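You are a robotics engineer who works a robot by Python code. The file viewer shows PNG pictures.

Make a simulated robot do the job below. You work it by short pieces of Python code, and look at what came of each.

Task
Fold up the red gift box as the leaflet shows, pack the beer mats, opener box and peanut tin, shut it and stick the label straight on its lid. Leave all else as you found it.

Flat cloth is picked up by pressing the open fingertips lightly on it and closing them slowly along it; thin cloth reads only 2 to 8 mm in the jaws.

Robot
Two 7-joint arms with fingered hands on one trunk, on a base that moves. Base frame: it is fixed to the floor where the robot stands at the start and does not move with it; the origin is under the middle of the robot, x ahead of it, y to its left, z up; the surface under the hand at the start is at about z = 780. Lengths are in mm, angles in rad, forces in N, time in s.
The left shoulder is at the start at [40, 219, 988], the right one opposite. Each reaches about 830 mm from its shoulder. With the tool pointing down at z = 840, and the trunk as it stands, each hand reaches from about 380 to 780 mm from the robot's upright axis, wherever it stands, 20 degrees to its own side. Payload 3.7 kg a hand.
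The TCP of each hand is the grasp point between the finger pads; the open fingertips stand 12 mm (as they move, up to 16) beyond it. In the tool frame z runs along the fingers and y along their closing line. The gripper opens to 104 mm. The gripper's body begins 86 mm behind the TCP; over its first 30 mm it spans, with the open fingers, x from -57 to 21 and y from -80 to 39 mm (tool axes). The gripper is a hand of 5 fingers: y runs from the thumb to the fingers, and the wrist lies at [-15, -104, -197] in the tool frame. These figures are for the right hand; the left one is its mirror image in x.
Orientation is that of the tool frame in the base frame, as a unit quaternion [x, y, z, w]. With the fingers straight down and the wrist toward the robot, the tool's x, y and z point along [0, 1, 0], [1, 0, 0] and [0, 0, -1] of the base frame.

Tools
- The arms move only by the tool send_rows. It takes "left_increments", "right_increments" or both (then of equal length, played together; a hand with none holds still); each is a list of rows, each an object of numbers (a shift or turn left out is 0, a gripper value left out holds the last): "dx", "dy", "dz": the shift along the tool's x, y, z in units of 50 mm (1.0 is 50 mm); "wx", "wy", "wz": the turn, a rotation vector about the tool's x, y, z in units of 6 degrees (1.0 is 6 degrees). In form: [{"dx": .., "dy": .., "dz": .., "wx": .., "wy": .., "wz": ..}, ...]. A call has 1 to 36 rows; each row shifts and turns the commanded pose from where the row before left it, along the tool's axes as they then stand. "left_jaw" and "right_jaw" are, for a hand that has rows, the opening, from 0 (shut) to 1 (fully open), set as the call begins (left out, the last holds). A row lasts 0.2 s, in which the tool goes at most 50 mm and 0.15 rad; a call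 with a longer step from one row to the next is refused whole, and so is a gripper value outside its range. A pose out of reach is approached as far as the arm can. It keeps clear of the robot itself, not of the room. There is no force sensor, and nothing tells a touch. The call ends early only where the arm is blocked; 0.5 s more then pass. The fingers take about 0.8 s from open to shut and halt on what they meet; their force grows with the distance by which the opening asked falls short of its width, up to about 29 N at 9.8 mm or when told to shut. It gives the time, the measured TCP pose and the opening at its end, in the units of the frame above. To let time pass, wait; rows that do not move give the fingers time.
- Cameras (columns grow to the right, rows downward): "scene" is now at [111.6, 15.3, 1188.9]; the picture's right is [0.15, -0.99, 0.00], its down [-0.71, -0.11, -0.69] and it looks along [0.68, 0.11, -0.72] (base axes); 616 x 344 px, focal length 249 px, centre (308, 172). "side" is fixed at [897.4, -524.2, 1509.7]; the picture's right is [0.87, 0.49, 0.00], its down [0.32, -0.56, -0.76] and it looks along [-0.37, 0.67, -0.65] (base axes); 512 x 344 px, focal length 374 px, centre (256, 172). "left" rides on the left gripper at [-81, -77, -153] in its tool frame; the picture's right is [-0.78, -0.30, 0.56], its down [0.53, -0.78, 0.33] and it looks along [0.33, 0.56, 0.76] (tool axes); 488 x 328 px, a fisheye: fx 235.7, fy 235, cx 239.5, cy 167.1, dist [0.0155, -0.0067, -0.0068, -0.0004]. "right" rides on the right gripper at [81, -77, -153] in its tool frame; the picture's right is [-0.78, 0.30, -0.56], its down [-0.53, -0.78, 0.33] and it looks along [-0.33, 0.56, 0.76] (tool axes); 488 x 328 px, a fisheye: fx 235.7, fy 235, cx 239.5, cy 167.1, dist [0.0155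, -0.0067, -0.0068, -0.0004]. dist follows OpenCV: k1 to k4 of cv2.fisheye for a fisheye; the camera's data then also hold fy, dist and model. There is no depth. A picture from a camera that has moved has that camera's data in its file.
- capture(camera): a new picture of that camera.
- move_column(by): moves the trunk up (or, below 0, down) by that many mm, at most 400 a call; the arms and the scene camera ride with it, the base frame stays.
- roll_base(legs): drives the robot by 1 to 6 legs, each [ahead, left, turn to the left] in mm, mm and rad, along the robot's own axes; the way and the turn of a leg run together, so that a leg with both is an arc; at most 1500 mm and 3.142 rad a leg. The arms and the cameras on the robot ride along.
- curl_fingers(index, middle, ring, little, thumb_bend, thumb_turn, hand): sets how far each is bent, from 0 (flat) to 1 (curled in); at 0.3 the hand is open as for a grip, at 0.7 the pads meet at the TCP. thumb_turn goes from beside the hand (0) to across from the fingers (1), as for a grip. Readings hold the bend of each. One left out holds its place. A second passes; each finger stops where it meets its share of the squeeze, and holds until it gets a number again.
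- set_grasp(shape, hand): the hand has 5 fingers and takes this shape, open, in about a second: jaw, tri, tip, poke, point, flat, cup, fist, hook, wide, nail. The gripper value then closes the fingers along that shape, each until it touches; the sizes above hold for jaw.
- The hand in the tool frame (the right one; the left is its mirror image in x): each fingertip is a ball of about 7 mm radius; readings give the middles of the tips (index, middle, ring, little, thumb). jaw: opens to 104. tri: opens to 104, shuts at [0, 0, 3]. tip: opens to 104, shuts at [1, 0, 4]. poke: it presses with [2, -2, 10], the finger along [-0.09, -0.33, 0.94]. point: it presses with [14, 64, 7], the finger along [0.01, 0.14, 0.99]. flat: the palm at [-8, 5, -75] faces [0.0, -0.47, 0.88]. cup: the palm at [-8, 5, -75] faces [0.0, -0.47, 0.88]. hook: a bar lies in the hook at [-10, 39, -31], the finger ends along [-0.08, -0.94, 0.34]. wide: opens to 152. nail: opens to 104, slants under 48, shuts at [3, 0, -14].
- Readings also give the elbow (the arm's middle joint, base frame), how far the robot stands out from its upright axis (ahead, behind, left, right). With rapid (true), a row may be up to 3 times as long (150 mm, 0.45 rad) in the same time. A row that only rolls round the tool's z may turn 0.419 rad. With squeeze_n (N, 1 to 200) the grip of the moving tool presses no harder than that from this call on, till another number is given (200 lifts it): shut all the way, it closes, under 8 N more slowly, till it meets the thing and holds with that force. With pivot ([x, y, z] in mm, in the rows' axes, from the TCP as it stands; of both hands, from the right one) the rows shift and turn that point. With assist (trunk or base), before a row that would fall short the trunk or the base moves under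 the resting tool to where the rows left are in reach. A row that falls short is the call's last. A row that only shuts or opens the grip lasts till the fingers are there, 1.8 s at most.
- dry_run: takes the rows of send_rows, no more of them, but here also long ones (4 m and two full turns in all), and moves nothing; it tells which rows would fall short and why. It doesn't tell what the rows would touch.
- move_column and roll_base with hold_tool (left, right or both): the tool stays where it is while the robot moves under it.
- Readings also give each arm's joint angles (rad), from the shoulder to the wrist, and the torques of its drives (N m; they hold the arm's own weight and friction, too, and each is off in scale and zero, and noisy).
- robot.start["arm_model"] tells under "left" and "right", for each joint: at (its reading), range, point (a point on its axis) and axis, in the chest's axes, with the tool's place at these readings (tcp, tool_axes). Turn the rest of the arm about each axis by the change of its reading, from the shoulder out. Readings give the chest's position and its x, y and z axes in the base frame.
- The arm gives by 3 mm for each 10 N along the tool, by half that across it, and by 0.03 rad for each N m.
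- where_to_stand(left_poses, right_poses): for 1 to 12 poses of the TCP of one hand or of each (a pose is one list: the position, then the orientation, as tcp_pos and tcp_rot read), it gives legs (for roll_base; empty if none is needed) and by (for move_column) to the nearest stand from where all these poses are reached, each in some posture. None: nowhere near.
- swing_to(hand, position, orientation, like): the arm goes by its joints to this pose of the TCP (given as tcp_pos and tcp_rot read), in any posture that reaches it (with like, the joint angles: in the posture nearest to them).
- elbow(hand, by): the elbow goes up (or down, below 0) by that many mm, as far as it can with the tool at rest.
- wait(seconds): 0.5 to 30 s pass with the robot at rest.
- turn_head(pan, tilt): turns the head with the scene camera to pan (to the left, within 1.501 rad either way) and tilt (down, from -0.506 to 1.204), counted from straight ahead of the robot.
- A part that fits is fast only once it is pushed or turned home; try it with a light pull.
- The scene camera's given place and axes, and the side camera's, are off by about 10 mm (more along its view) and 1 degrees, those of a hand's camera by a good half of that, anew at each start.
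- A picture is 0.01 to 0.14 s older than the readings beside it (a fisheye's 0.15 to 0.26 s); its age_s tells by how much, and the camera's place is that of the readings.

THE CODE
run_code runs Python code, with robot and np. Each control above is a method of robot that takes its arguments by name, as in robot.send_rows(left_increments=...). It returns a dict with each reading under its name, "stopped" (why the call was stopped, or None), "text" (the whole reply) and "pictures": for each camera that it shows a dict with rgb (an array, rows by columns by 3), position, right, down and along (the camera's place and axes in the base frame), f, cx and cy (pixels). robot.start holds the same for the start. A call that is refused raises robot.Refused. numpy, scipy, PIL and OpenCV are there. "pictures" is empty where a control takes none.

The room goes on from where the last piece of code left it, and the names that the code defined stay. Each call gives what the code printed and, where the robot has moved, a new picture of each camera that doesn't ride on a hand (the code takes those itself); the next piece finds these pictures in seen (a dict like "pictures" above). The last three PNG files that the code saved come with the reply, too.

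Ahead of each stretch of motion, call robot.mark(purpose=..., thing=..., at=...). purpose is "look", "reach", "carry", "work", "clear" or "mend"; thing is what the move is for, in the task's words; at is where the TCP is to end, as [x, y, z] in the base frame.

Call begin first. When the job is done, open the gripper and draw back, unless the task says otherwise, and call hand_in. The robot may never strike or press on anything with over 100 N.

Request:
begin()

```text
The code runs in /workdir/runs/start0.
time: 0.0
left_tcp_pos: [378.3, 297.6, 1006.2]
left_tcp_rot: [0.707, 0.707, -0.001, 0.0]
left_width: 103.5
left_shape: jaw
left_bend: [0.3, 0.3, 0.3, 0.3, 0.3, 0.97]
left_fingertips: [[-5.9, 57.6, 3.6], [10.7, 59.5, 3.8], [27.7, 59.6, -0.3], [43.4, 56.9, -18.1], [-0.7, -59.5, 2.7]]
left_joint angles: [1.491, 1.101, -0.565, 2.135, 1.475, -2.011, 0.852]
left_joint torques: [8.52, 1.06, 3.52, -1.47, -0.63, 0.47, -0.02]
left_elbow: [196.2, 494.5, 994.8]
right_tcp_pos: [595.1, -85.4, 949.2]
right_tcp_rot: [0.707, 0.707, -0.001, 0.0]
right_width: 103.5
right_shape: jaw
right_bend: [0.3, 0.3, 0.3, 0.3, 0.3, 0.97]
right_fingertips: [[6.2, 57.6, 2.9], [-10.7, 58.9, 4.3], [-28.3, 59.2, -0.9], [-42.2, 57.4, -19.1], [-0.2, -58.6, 2.0]]
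right_joint angles: [1.672, 0.391, -1.19, 1.412, -2.089, 1.628, -2.232]
right_joint torques: [17.11, -0.22, 6.98, 0.49, -0.59, -0.64, 0.16]
right_elbow: [335.7, -323.7, 1023.4]
trunk travel left (down, up): [-225.0, 246.0]
robot x, y, heading: [3.0, -0.5, 0.005]
stands out: [671.0, 428.0, 576.0, 398.0]
chest position: [2.3, 1.4, 987.7]
chest axes: [[1.0, 0.0, -0.0015], [0.0, 1.0, -0.0011], [0.0015, 0.0011, 1.0]]
head pan, tilt: [0.154, 0.805]
at 0 s; pictures: scene, side
```

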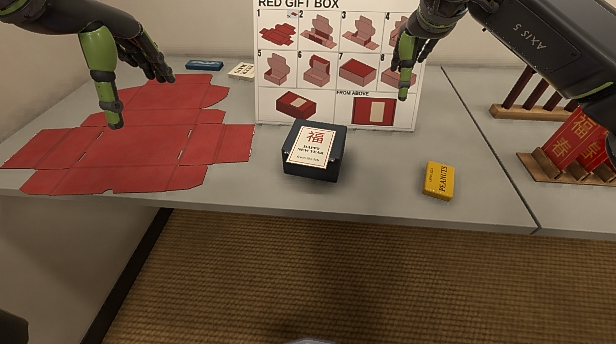

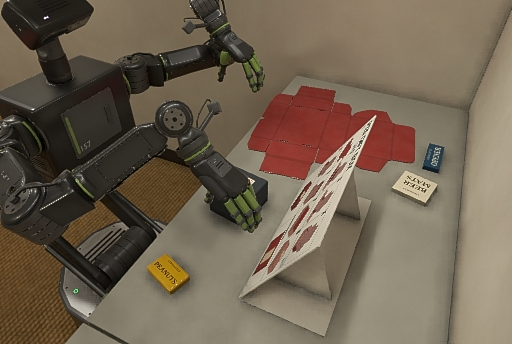

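```python
import cv2, json
from PIL import Image
print(robot.start.keys())
for k,v in robot.start.items():
    if k not in('pictures','text'): print(k, v)
def save(p,name,s=2,crop=None):
    im=p['rgb'] if isinstance(p,dict) else p
    if crop: im=im[crop[1]:crop[3],crop[0]:crop[2]]
    im=cv2.resize(im,None,fx=s,fy=s,interpolation=cv2.INTER_CUBIC)
    Image.fromarray(im).save(name)
P={}
for c in ['scene','side','left','right']:
    r=robot.capture(camera=c)
    P[c]=r['pictures'][c]
    print(c,{k:v for k,v in P[c].items() if k!='rgb'})
save(P['scene'],'a.png',3);save(P['left'],'b.png',3);save(P['right'],'c.png',3)
```

```text
dict_keys(['stopped', 'text', 'time', 'left_tcp_pos', 'left_tcp_rot', 'left_width', 'left_shape', 'left_bend', 'left_fingertips', 'left_joint angles', 'left_joint torques', 'left_elbow', 'right_tcp_pos', 'right_tcp_rot', 'right_width', 'right_shape', 'right_bend', 'right_fingertips', 'right_joint angles', 'right_joint torques', 'right_elbow', 'trunk travel left (down, up)', 'robot x, y, heading', 'stands out', 'chest position', 'chest axes', 'head pan, tilt', 'pictures', 'arm_model'])
stopped None
time 0.0
left_tcp_pos [378.3, 297.6, 1006.2]
left_tcp_rot [0.707, 0.707, -0.001, 0.0]
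left_width 103.5
left_shape jaw
left_bend [0.3, 0.3, 0.3, 0.3, 0.3, 0.97]
left_fingertips [[-5.9, 57.6, 3.6], [10.7, 59.5, 3.8], [27.7, 59.6, -0.3], [43.4, 56.9, -18.1], [-0.7, -59.5, 2.7]]
left_joint angles [1.491, 1.101, -0.565, 2.135, 1.475, -2.011, 0.852]
left_joint torques [8.52, 1.06, 3.52, -1.47, -0.63, 0.47, -0.02]
left_elbow [196.2, 494.5, 994.8]
right_tcp_pos [595.1, -85.4, 949.2]
right_tcp_rot [0.707, 0.707, -0.001, 0.0]
right_width 103.5
right_shape jaw
right_bend [0.3, 0.3, 0.3, 0.3, 0.3, 0.97]
right_fingertips [[6.2, 57.6, 2.9], [-10.7, 58.9, 4.3], [-28.3, 59.2, -0.9], [-42.2, 57.4, -19.1], [-0.2, -58.6, 2.0]]
right_joint angles [1.672, 0.391, -1.19, 1.412, -2.089, 1.628, -2.232]
right_joint torques [17.11, -0.22, 6.98, 0.49, -0.59, -0.64, 0.16]
right_elbow [335.7, -323.7, 1023.4]
trunk travel left (down, up) [-225.0, 246.0]
robot x, y, heading [3.0, -0.5, 0.005]
stands out [671.0, 428.0, 576.0, 398.0]
chest position [2.3, 1.4, 987.7]
chest axes [[1.0, 0.0, -0.0015], [0.0, 1.0, -0.0011], [0.0015, 0.0011, 1.0]]
head pan, tilt [0.154, 0.805]
arm_model {'left': {'at': [1.48999, 1.10113, -0.56496, 2.13401, 1.47445, -2.01097, 0.85224], 'range': [[-1.15192, 2.96706], [-0.40143, 2.56563], [-2.56563, 2.56563], [0.03491, 2.51327], [-2.86234, 2.86234], [-2.00713, 2.00713], [-3.00197, 3.00197]], 'point': [[38.5, 149.5, 0.8], [38.5, 218.0, 0.9], [81.4, 302.9, -2.4], [192.5, 496.0, 5.9], [226.3, 444.6, 79.3], [269.7, 308.9, 218.4], [302.9, 309.0, 174.5]], 'axis': [[0.0, -1.0, -0.0011], [0.0792, -0.0011, 0.9969], [-0.4512, -0.8917, 0.0348], [0.7084, -0.3816, -0.5937], [-0.218, 0.6817, -0.6984], [-0.6001, -0.6579, -0.455], [-0.6035, -0.001, 0.7974]], 'slides': [False, False, False, False, False, False, False], 'tcp': [374.6, 294.1, 21.3], 'tool_axes': [[-0.0003, 1.0, 0.0011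], [1.0, 0.0003, 0.0021], [0.0021, 0.0011, -1.0]]}, 'right': {'at': [1.67272, 0.39008, -1.18962, 1.41197, -2.08881, 1.62857, -2.23245], 'range': [[-1.15192, 2.96706], [-0.40143, 2.56563], [-2.56563, 2.56563], [0.03491, 2.51327], [-2.86234, 2.86234], [-2.00713, 2.00713], [-3.00197, 3.00197]], 'point': [[38.5, -151.7, 0.5], [38.5, -220.2, 0.4], [126.0, -256.4, 9.4], [336.6, -323.7, 38.7], [396.3, -260.2, 78.4], [486.8, -103.5, 161.4], [519.9, -103.4, 117.6]], 'axis': [[0.0, -1.0, -0.0011], [0.1032, 0.0011, -0.9947], [0.9199, -0.3804, 0.095], [-0.2365, -0.345, 0.9083], [0.4543, 0.7871, 0.4172], [-0.6292, 0.615, -0.4752], [0.6034, 0.0011, -0.7974]], 'slides': [False, False, False, False, False, False, False], 'tcp': [591.6, -88.2, -35.6], 'tool_axes': [[-0.0001, 1.0, 0.0013], [1.0, 0.0001, 0.002], [0.002, 0.0013, -1.0]]}}
scene {'position': array([ 111.6,   15.3, 1188.9]), 'right': array([ 1.535e-01, -9.882e-01,  9.000e-04]), 'down': array([-0.7134, -0.1114, -0.6918]), 'along': array([ 0.6837,  0.1055, -0.7221]), 'f': 248.8, 'cx': 308.0, 'cy': 172.0, 'age_s': 0.046}
side {'position': array([ 897.4, -524.2, 1509.7]), 'right': array([0.8713, 0.4908, 0.    ]), 'down': array([ 0.3171, -0.5629, -0.7633]), 'along': array([-0.3746,  0.665 , -0.6461]), 'f': 374.0, 'cx': 256.0, 'cy': 172.0, 'age_s': 0.017}
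left {'position': array([ 301.3,  215.8, 1159.5]), 'right': array([-0.2957, -0.7768, -0.5559]), 'down': array([-0.777 ,  0.5341, -0.3331]), 'along': array([ 0.5558,  0.3335, -0.7616]), 'f': 235.7, 'cx': 239.5, 'cy': 167.1, 'fy': 235.0, 'dist': array([ 0.0155, -0.0067, -0.0068, -0.0004]), 'model': 'fisheye', 'age_s': 0.211}
right {'position': array([ 517.9,   -5.4, 1102. ]), 'right': array([ 0.2975, -0.7751,  0.5575]), 'down': array([-0.7771, -0.5358, -0.3301]), 'along': array([ 0.5546, -0.3351, -0.7617]), 'f': 235.7, 'cx': 239.5, 'cy': 167.1, 'fy': 235.0, 'dist': array([ 0.0155, -0.0067, -0.0068, -0.0004]), 'model': 'fisheye', 'age_s': 0.174}
at 0 s; pictures: a.png, b.png, c.png
```

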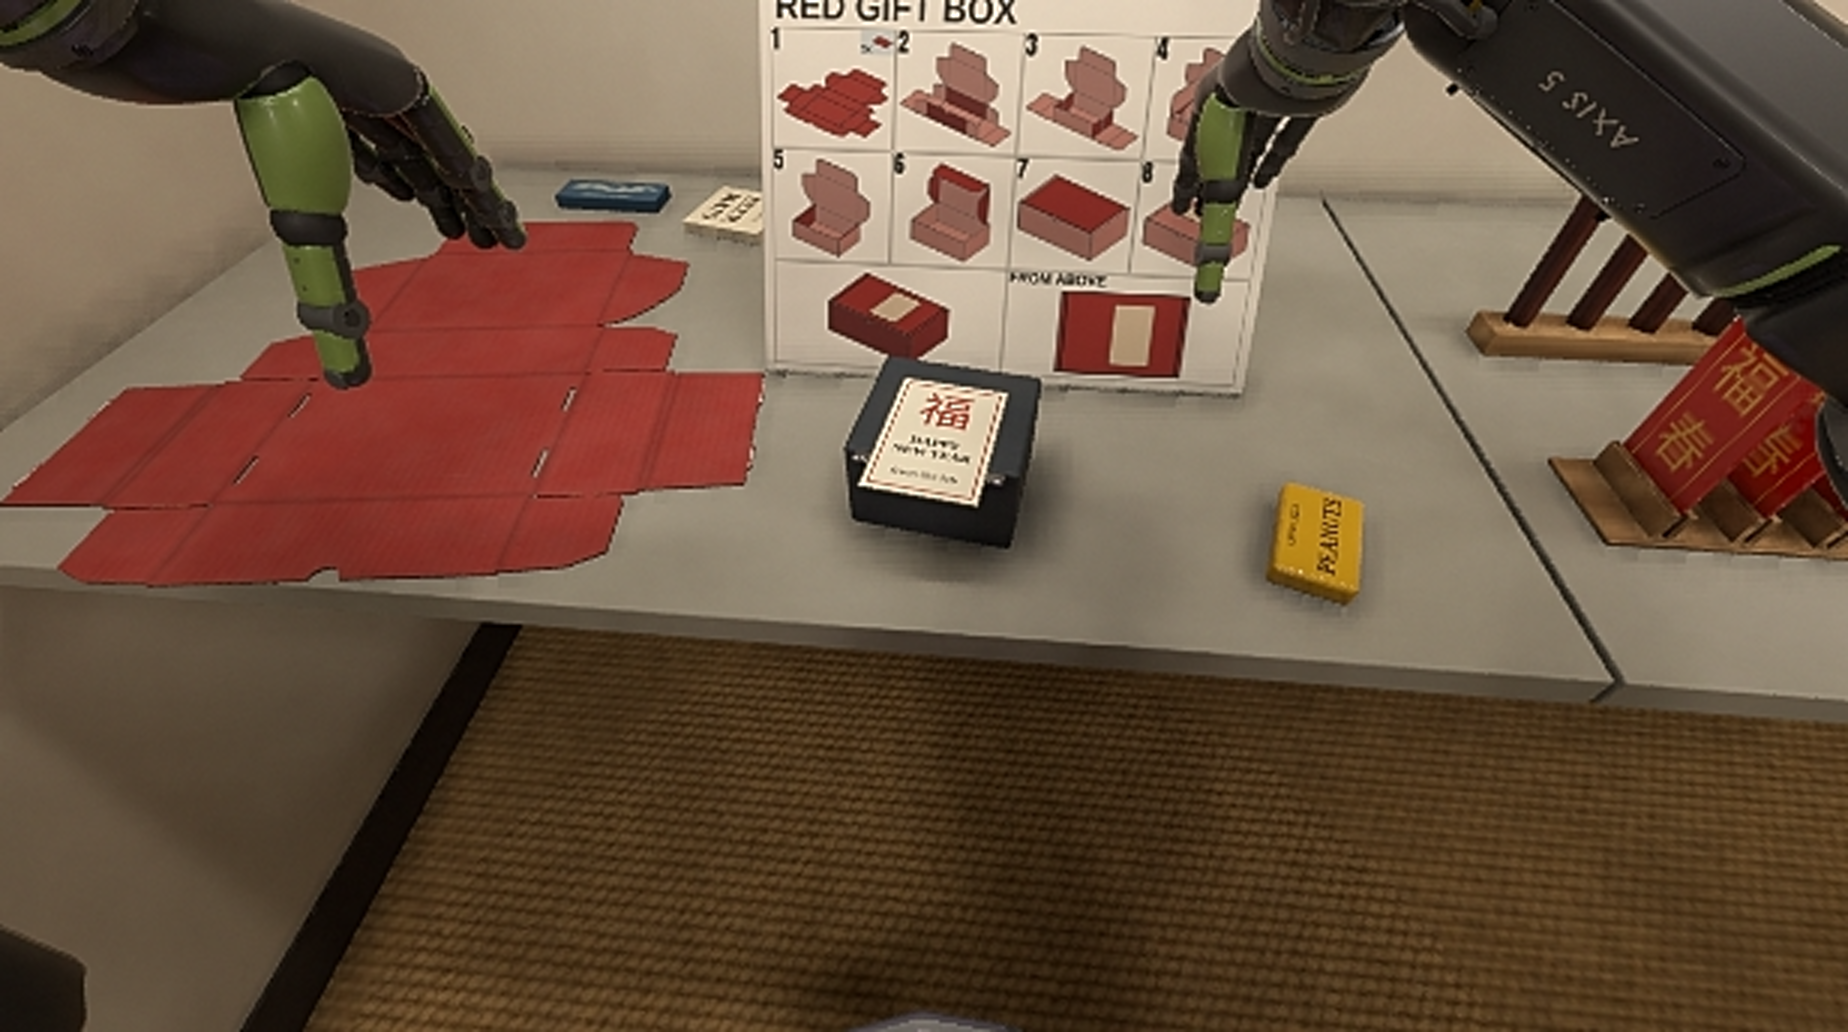

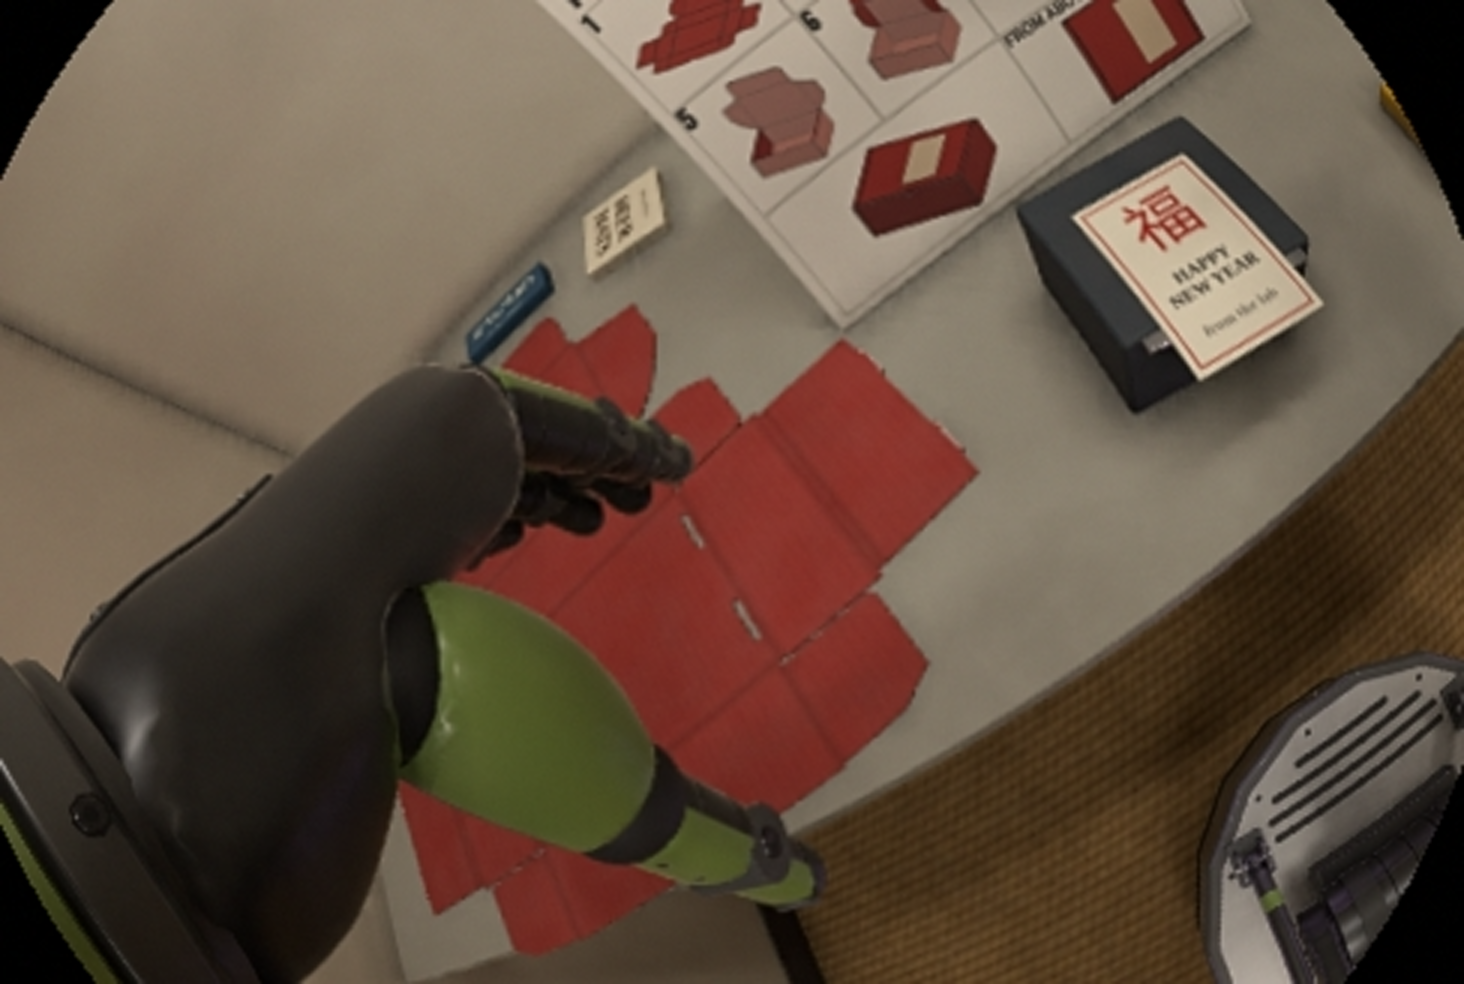

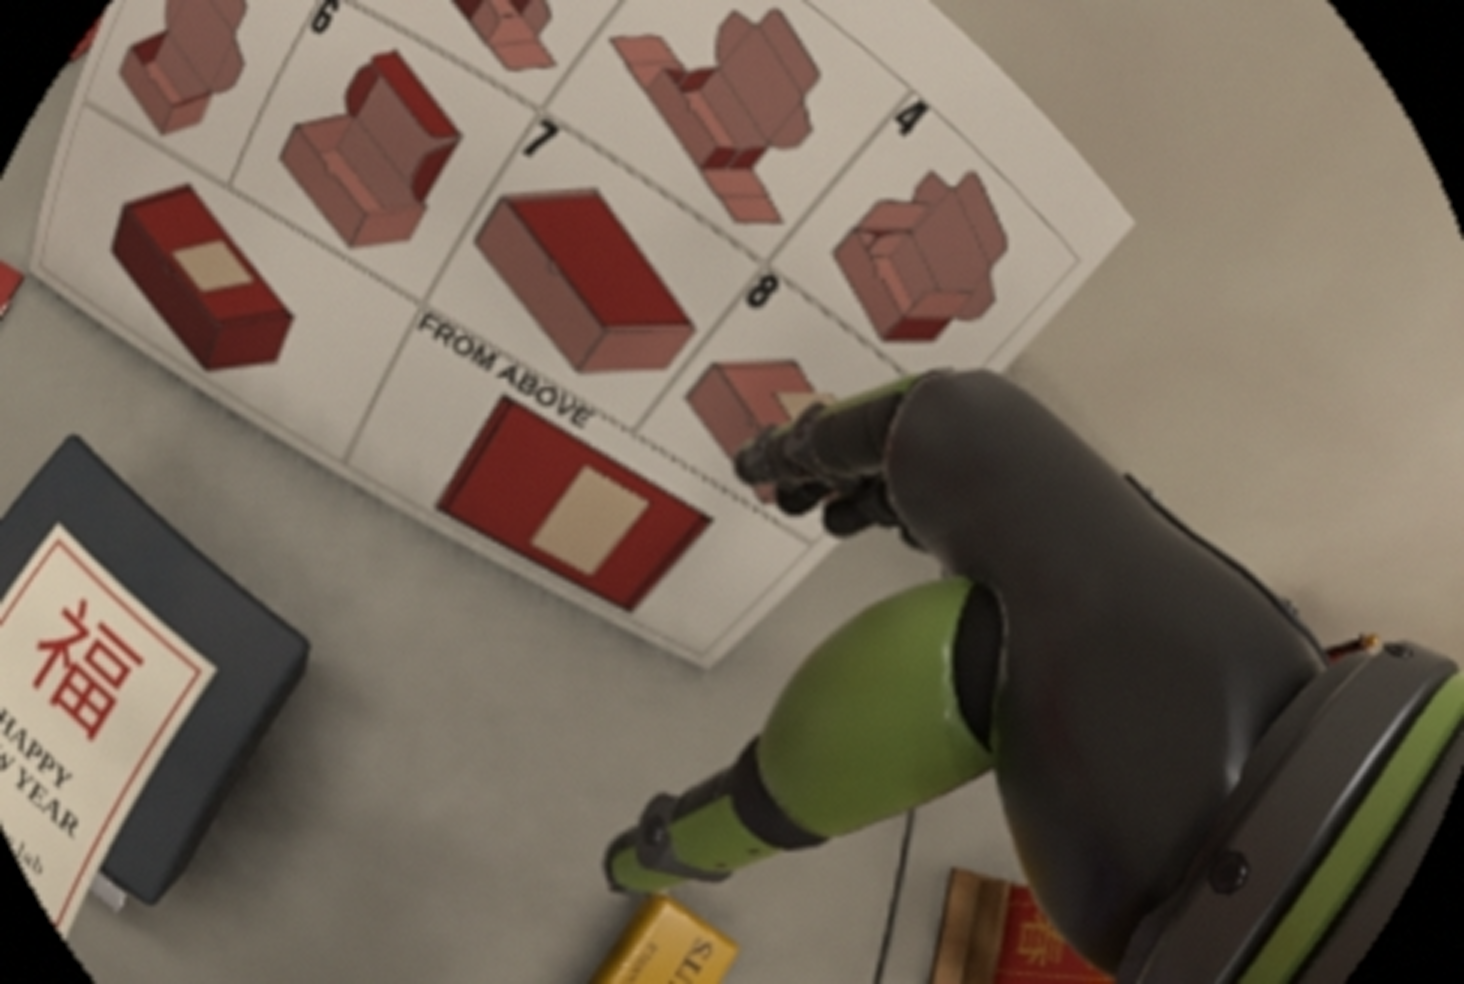

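```python
def proj(p,X):
    X=np.asarray(X,float); d=X-p['position']
    x=d@p['right'];y=d@p['down'];z=d@p['along']
    if p.get('model')=='fisheye':
        r=np.hypot(x,y); th=np.arctan2(r,z); k=p['dist']
        td=th*(1+k[0]*th**2+k[1]*th**4+k[2]*th**6+k[3]*th**8)
        s=td/np.maximum(r,1e-9)
        return np.stack([p['cx']+p['f']*x*s,p['cy']+p['fy']*y*s],-1)
    zz=np.where(z>1,z,1e-6)
    return np.stack([p['cx']+p['f']*x/zz,p['cy']+p['f']*y/zz],-1)
def ray(p,u,v):
    if p.get('model')=='fisheye':
        a=(u-p['cx'])/p['f'];b=(v-p['cy'])/p['fy'];td=np.hypot(a,b);k=p['dist'];th=td
        for i in range(20): th=td/(1+k[0]*th**2+k[1]*th**4+k[2]*th**6+k[3]*th**8)
        s=np.sin(th)/max(td,1e-9)
        d=p['right']*a*s+p['down']*b*s+p['along']*np.cos(th)
    else:
        d=p['right']*(u-p['cx'])/p['f']+p['down']*(v-p['cy'])/p['f']+p['along']
    return d/np.linalg.norm(d)
def onz(p,u,v,z=780):
    d=ray(p,u,v); return p['position']+d*(z-p['position'][2])/d[2]
def tri(obs):
    A=np.zeros((3,3));b=np.zeros(3)
    for p,u,v in obs:
        d=ray(p,u,v);M=np.eye(3)-np.outer(d,d);A+=M;b+=M@p['position']
    X=np.linalg.solve(A,b)
    return X,[np.round(np.linalg.norm(np.cross(X-p['position'],ray(p,u,v))),1) for p,u,v in obs]
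def top(p,name,z=780,xr=(250,1000),yr=(-250,750),s=1.5,grid=50):
    xs=xr[1]-np.arange(int((xr[1]-xr[0])*s))/s; ys=yr[1]-np.arange(int((yr[1]-yr[0])*s))/s
    X,Y=np.meshgrid(xs,ys,indexing='ij')
    uv=proj(p,np.stack([X,Y,np.full_like(X,z)],-1)).astype(np.float32)
    im=cv2.remap(p['rgb'],uv[...,0],uv[...,1],cv2.INTER_CUBIC).copy()
    if grid:
        ov=im.copy()
        for x in range(int(np.ceil(xr[0]/grid))*grid,xr[1],grid):
            r=int((xr[1]-x)*s);cv2.line(ov,(0,r),(im.shape[1],r),(0,255,255),1);cv2.putText(im,str(x),(2,r-2),0,0.45,(255,255,0),1);cv2.putText(ov,str(x),(2,r-2),0,0.45,(255,255,0),1)
        for y in range(int(np.ceil(yr[0]/grid))*grid,yr[1],grid):
            c=int((yr[1]-y)*s);cv2.line(ov,(c,0),(c,im.shape[0]),(0,255,255),1);cv2.putText(im,str(y),(c+2,12),0,0.45,(255,255,0),1);cv2.putText(ov,str(y),(c+2,12),0,0.45,(255,255,0),1)
        im=cv2.addWeighted(im,0.7,ov,0.3,0)
    if name: Image.fromarray(im).save(name)
    return im
top(P['scene'],'a.png');top(P['side'],'b.png');save(P['scene'],'c.png',8,(245,0,435,140))
```

```text
at 0 s; pictures: a.png, b.png, c.png
```

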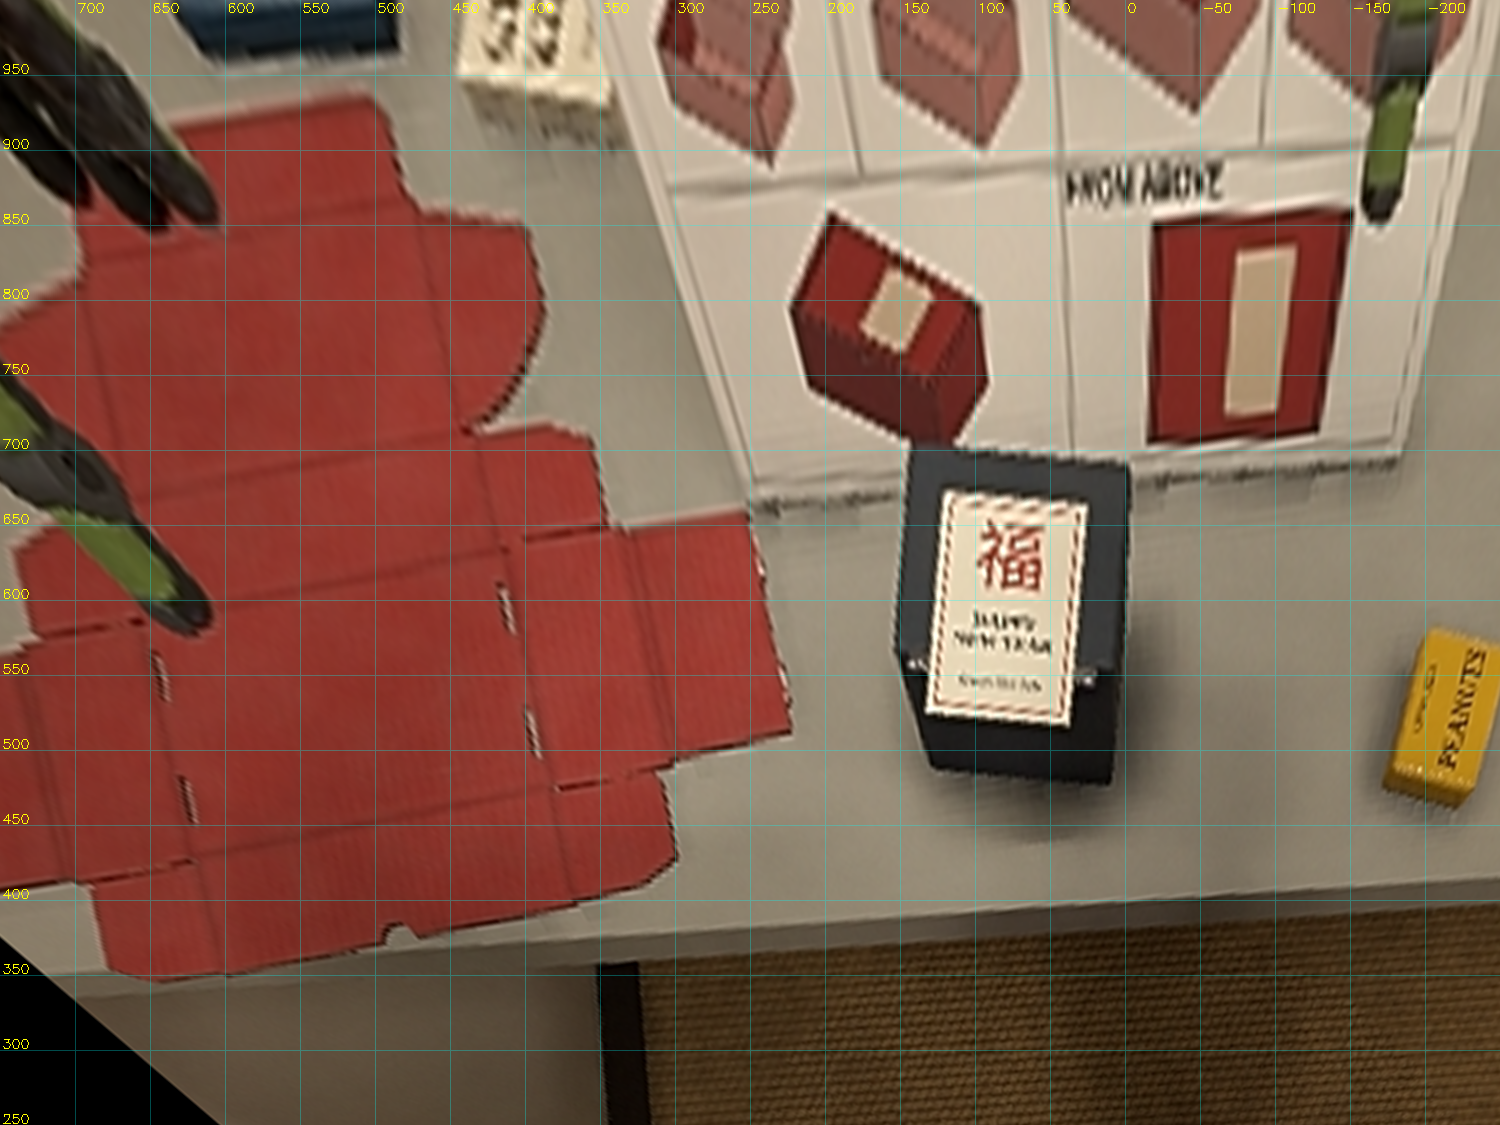

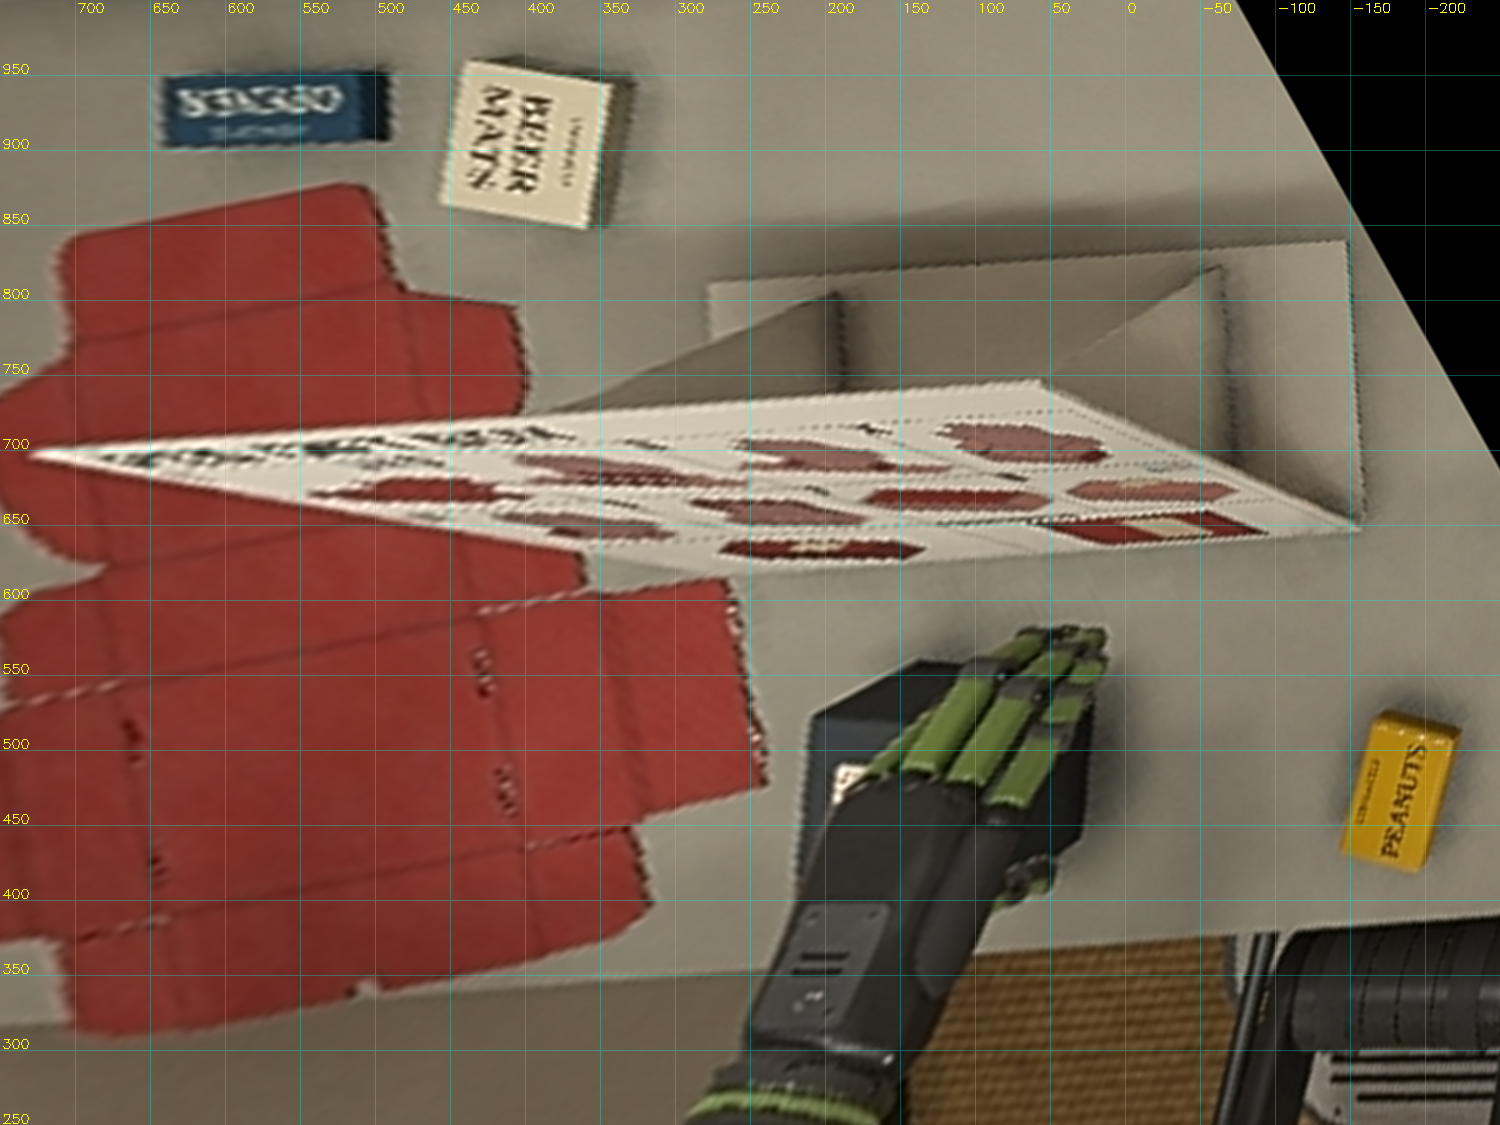

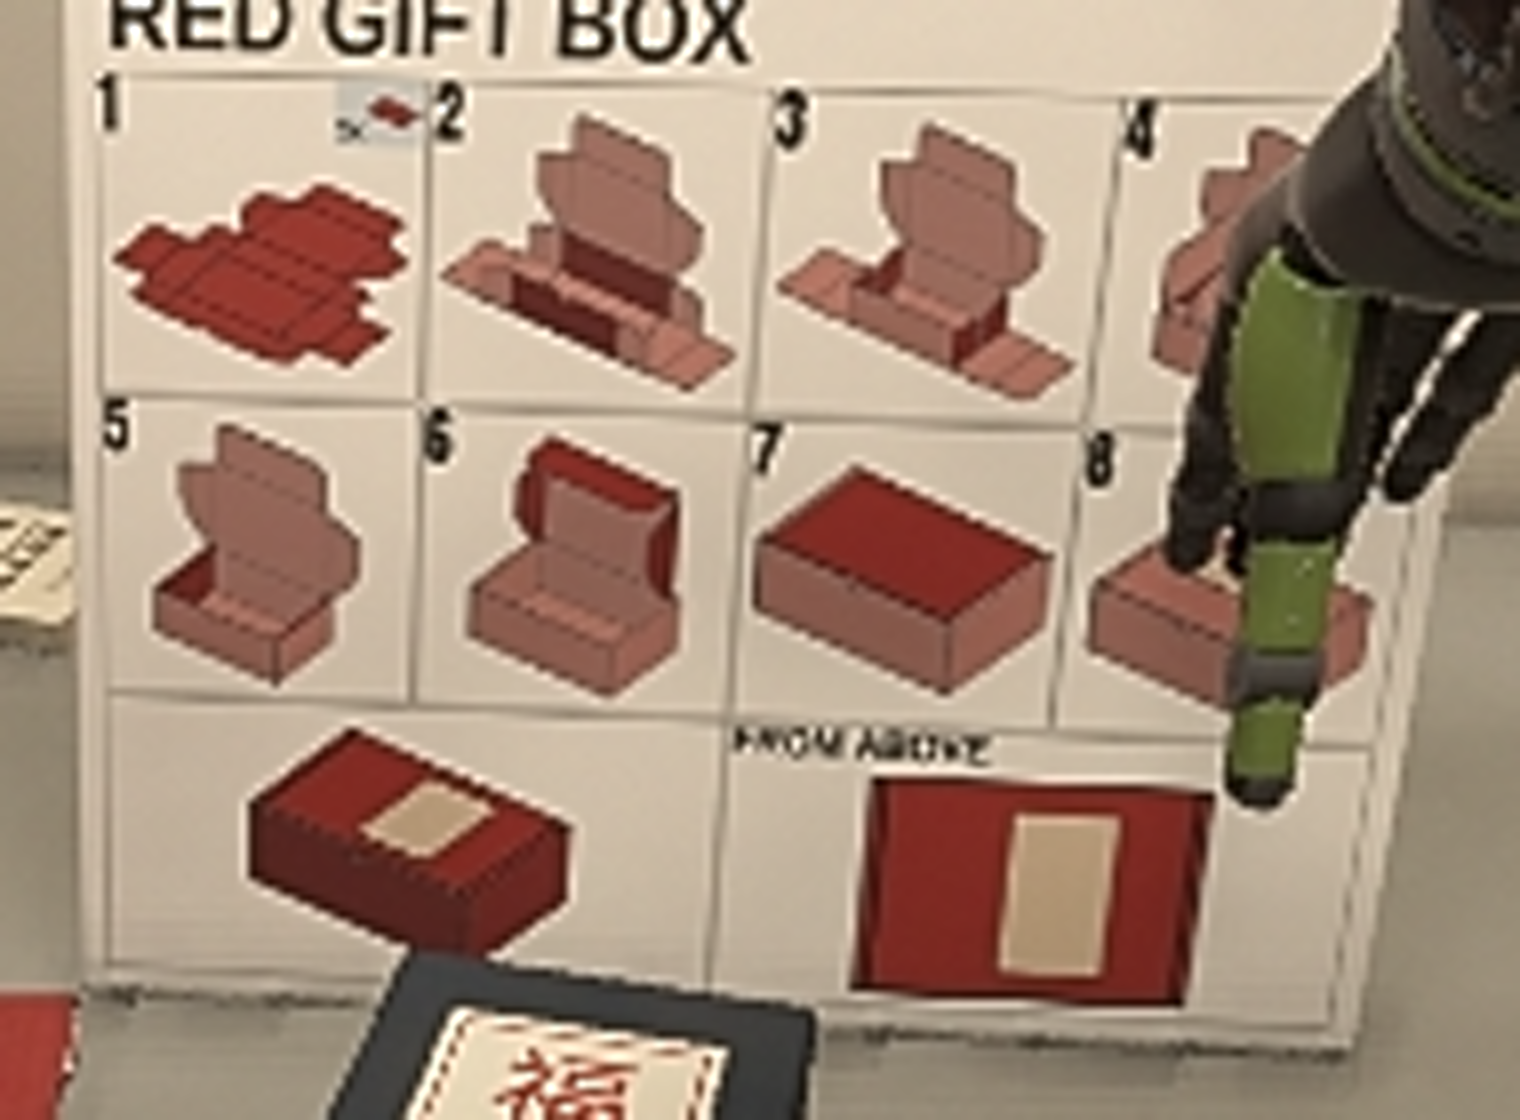

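```python
top(P['left'],'a.png',xr=(250,1000),yr=(-100,900));save(P['side'],'b.png',3.5);save(P['right'],'c.png',6,(0,0,400,180))
```

```text
at 0 s; pictures: a.png, b.png
```

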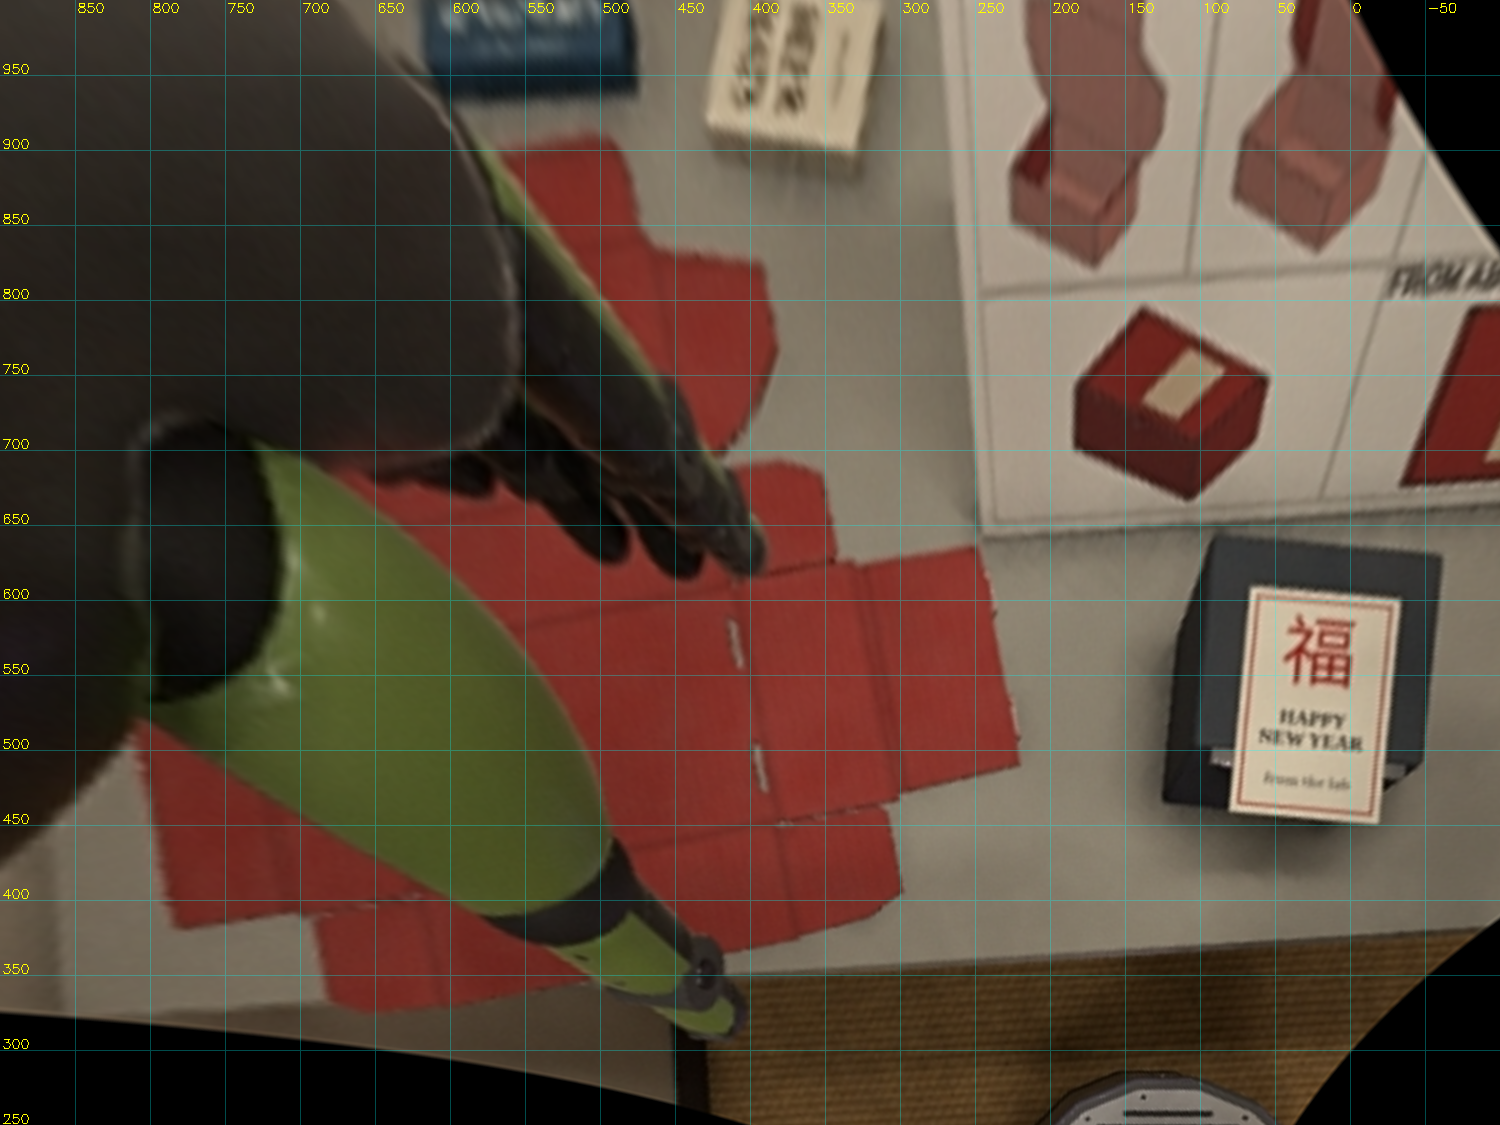

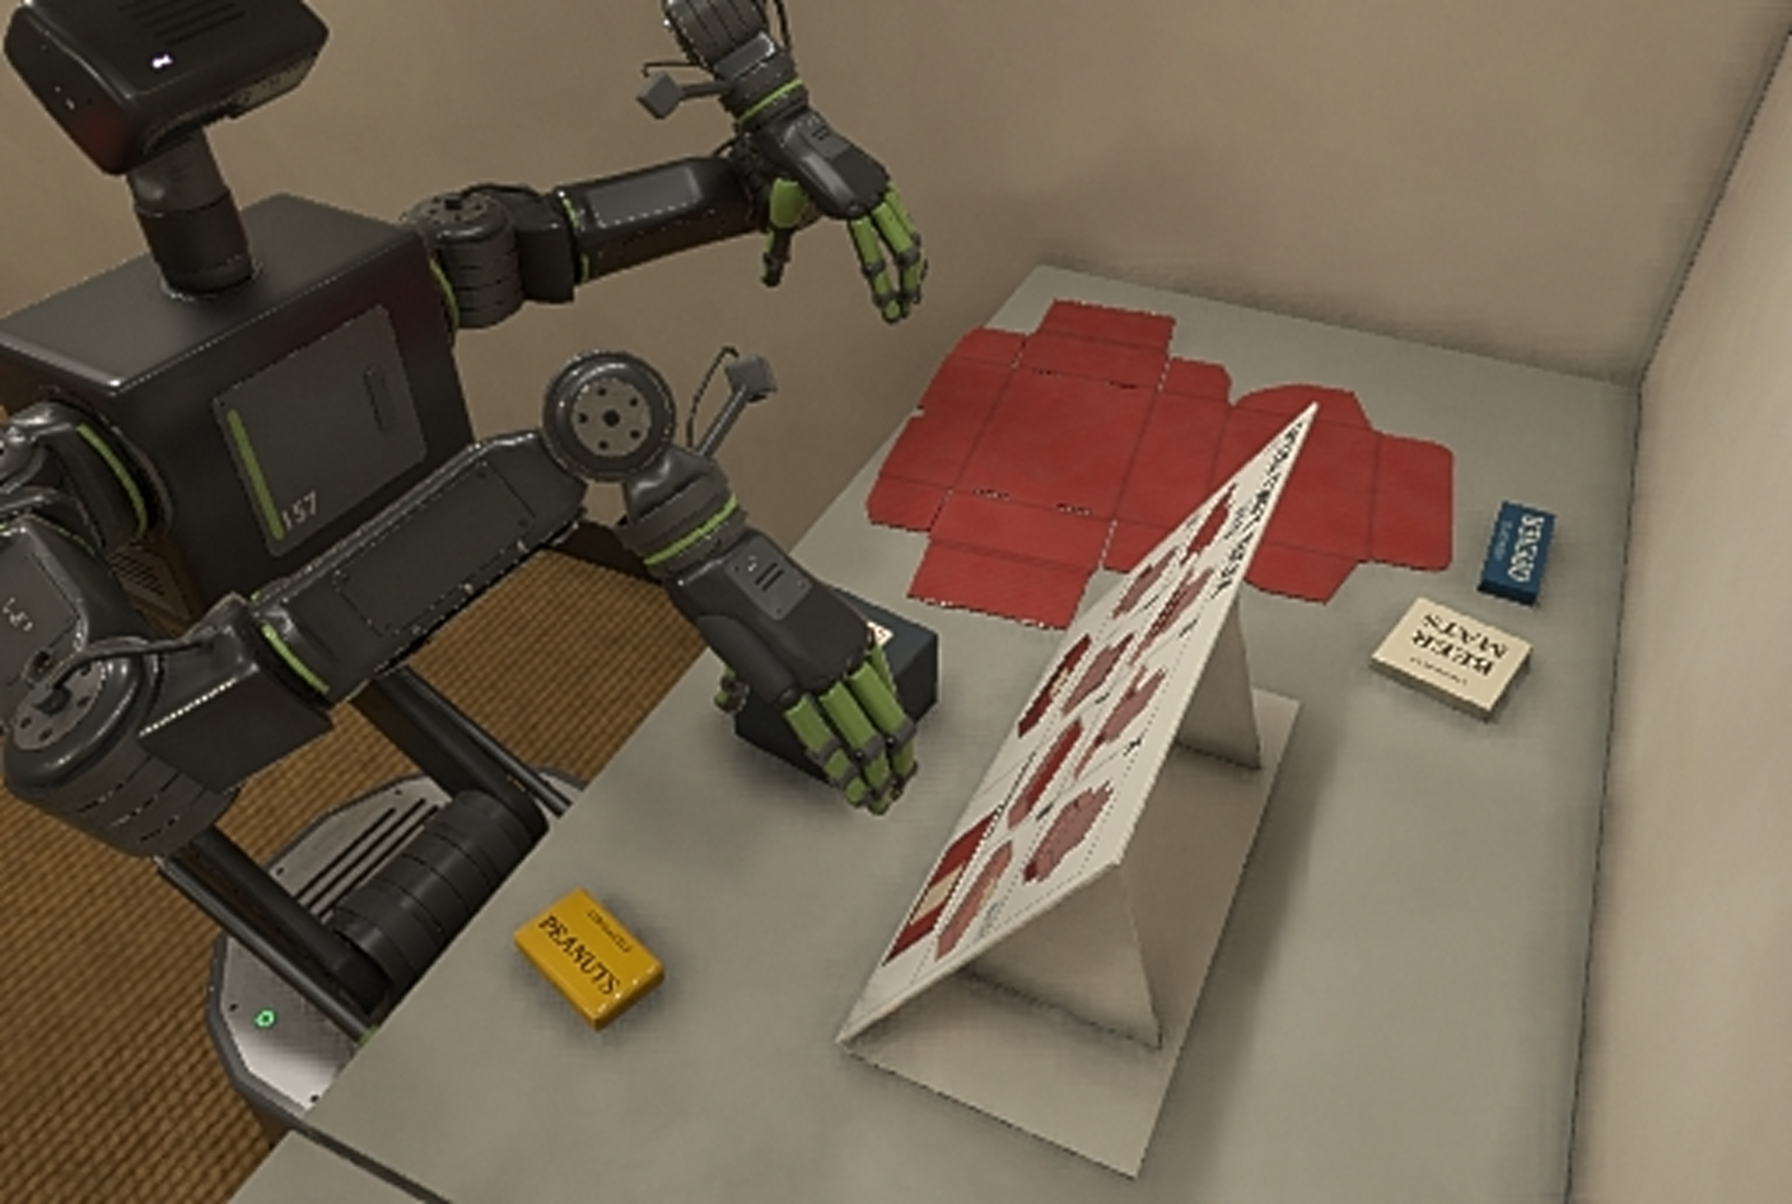

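```python
from scipy.spatial.transform import Rotation as Rot
SH={}
def cap(c,n=4):
    ps=[robot.capture(camera=c) for i in range(n)]
    p=dict(ps[-1]['pictures'][c]); p['rgb']=np.mean([q['pictures'][c]['rgb'].astype(float) for q in ps],0).round().astype(np.uint8)
    p['cam']=c; p['rd']={k:v for k,v in ps[-1].items() if k not in('pictures','text')}
    return p
for c in ['scene','side','left','right']: SH[c+'0']=cap(c,6)
print(SH['scene0']['rd'])
robot.mark(purpose='look',thing='red gift box',at=[378,298,1006])
r=robot.turn_head(pan=0.85,tilt=0.65)
print(r['text'])
SH['scene1']=cap('scene',6)
save(SH['scene1'],'a.png',3)
```

```text
{'stopped': None, 'taken': ''}
time: 1.5
left_tcp_pos: [378.6, 297.5, 1005.9]
left_tcp_rot: [0.707, 0.707, -0.001, 0.0]
left_width: 103.5
left_shape: jaw
left_bend: [0.3, 0.3, 0.3, 0.3, 0.3, 0.97]
left_fingertips: [[-5.9, 57.6, 3.6], [10.7, 59.5, 3.8], [27.7, 59.6, -0.3], [43.4, 56.9, -18.1], [-0.7, -59.5, 2.7]]
left_joint angles: [1.489, 1.101, -0.565, 2.133, 1.475, -2.011, 0.852]
left_joint torques: [8.61, 0.97, 3.58, -1.41, -0.62, 0.46, -0.01]
left_elbow: [192.0, 496.7, 993.5]
right_tcp_pos: [595.2, -85.5, 949.1]
right_tcp_rot: [0.707, 0.707, -0.001, 0.0]
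right_width: 103.5
right_shape: jaw
right_bend: [0.3, 0.3, 0.3, 0.3, 0.3, 0.97]
right_fingertips: [[6.2, 57.6, 2.9], [-10.7, 58.9, 4.3], [-28.3, 59.2, -0.9], [-42.2, 57.4, -19.1], [-0.2, -58.6, 2.0]]
right_joint angles: [1.674, 0.389, -1.19, 1.41, -2.089, 1.628, -2.234]
right_joint torques: [17.07, -0.26, 6.86, 0.62, -0.6, -0.62, 0.17]
right_elbow: [338.7, -322.7, 1024.1]
trunk travel left (down, up): [-225.0, 246.0]
robot x, y, heading: [3.0, -0.5, 0.005]
stands out: [671.0, 428.0, 576.0, 397.0]
chest position: [2.3, 1.4, 987.7]
chest axes: [[1.0, 0.0, -0.0015], [0.0, 1.0, -0.0011], [0.0015, 0.0011, 1.0]]
head pan, tilt: [0.852, 0.649]
at 1 s; pictures: scene, side, a.png
```

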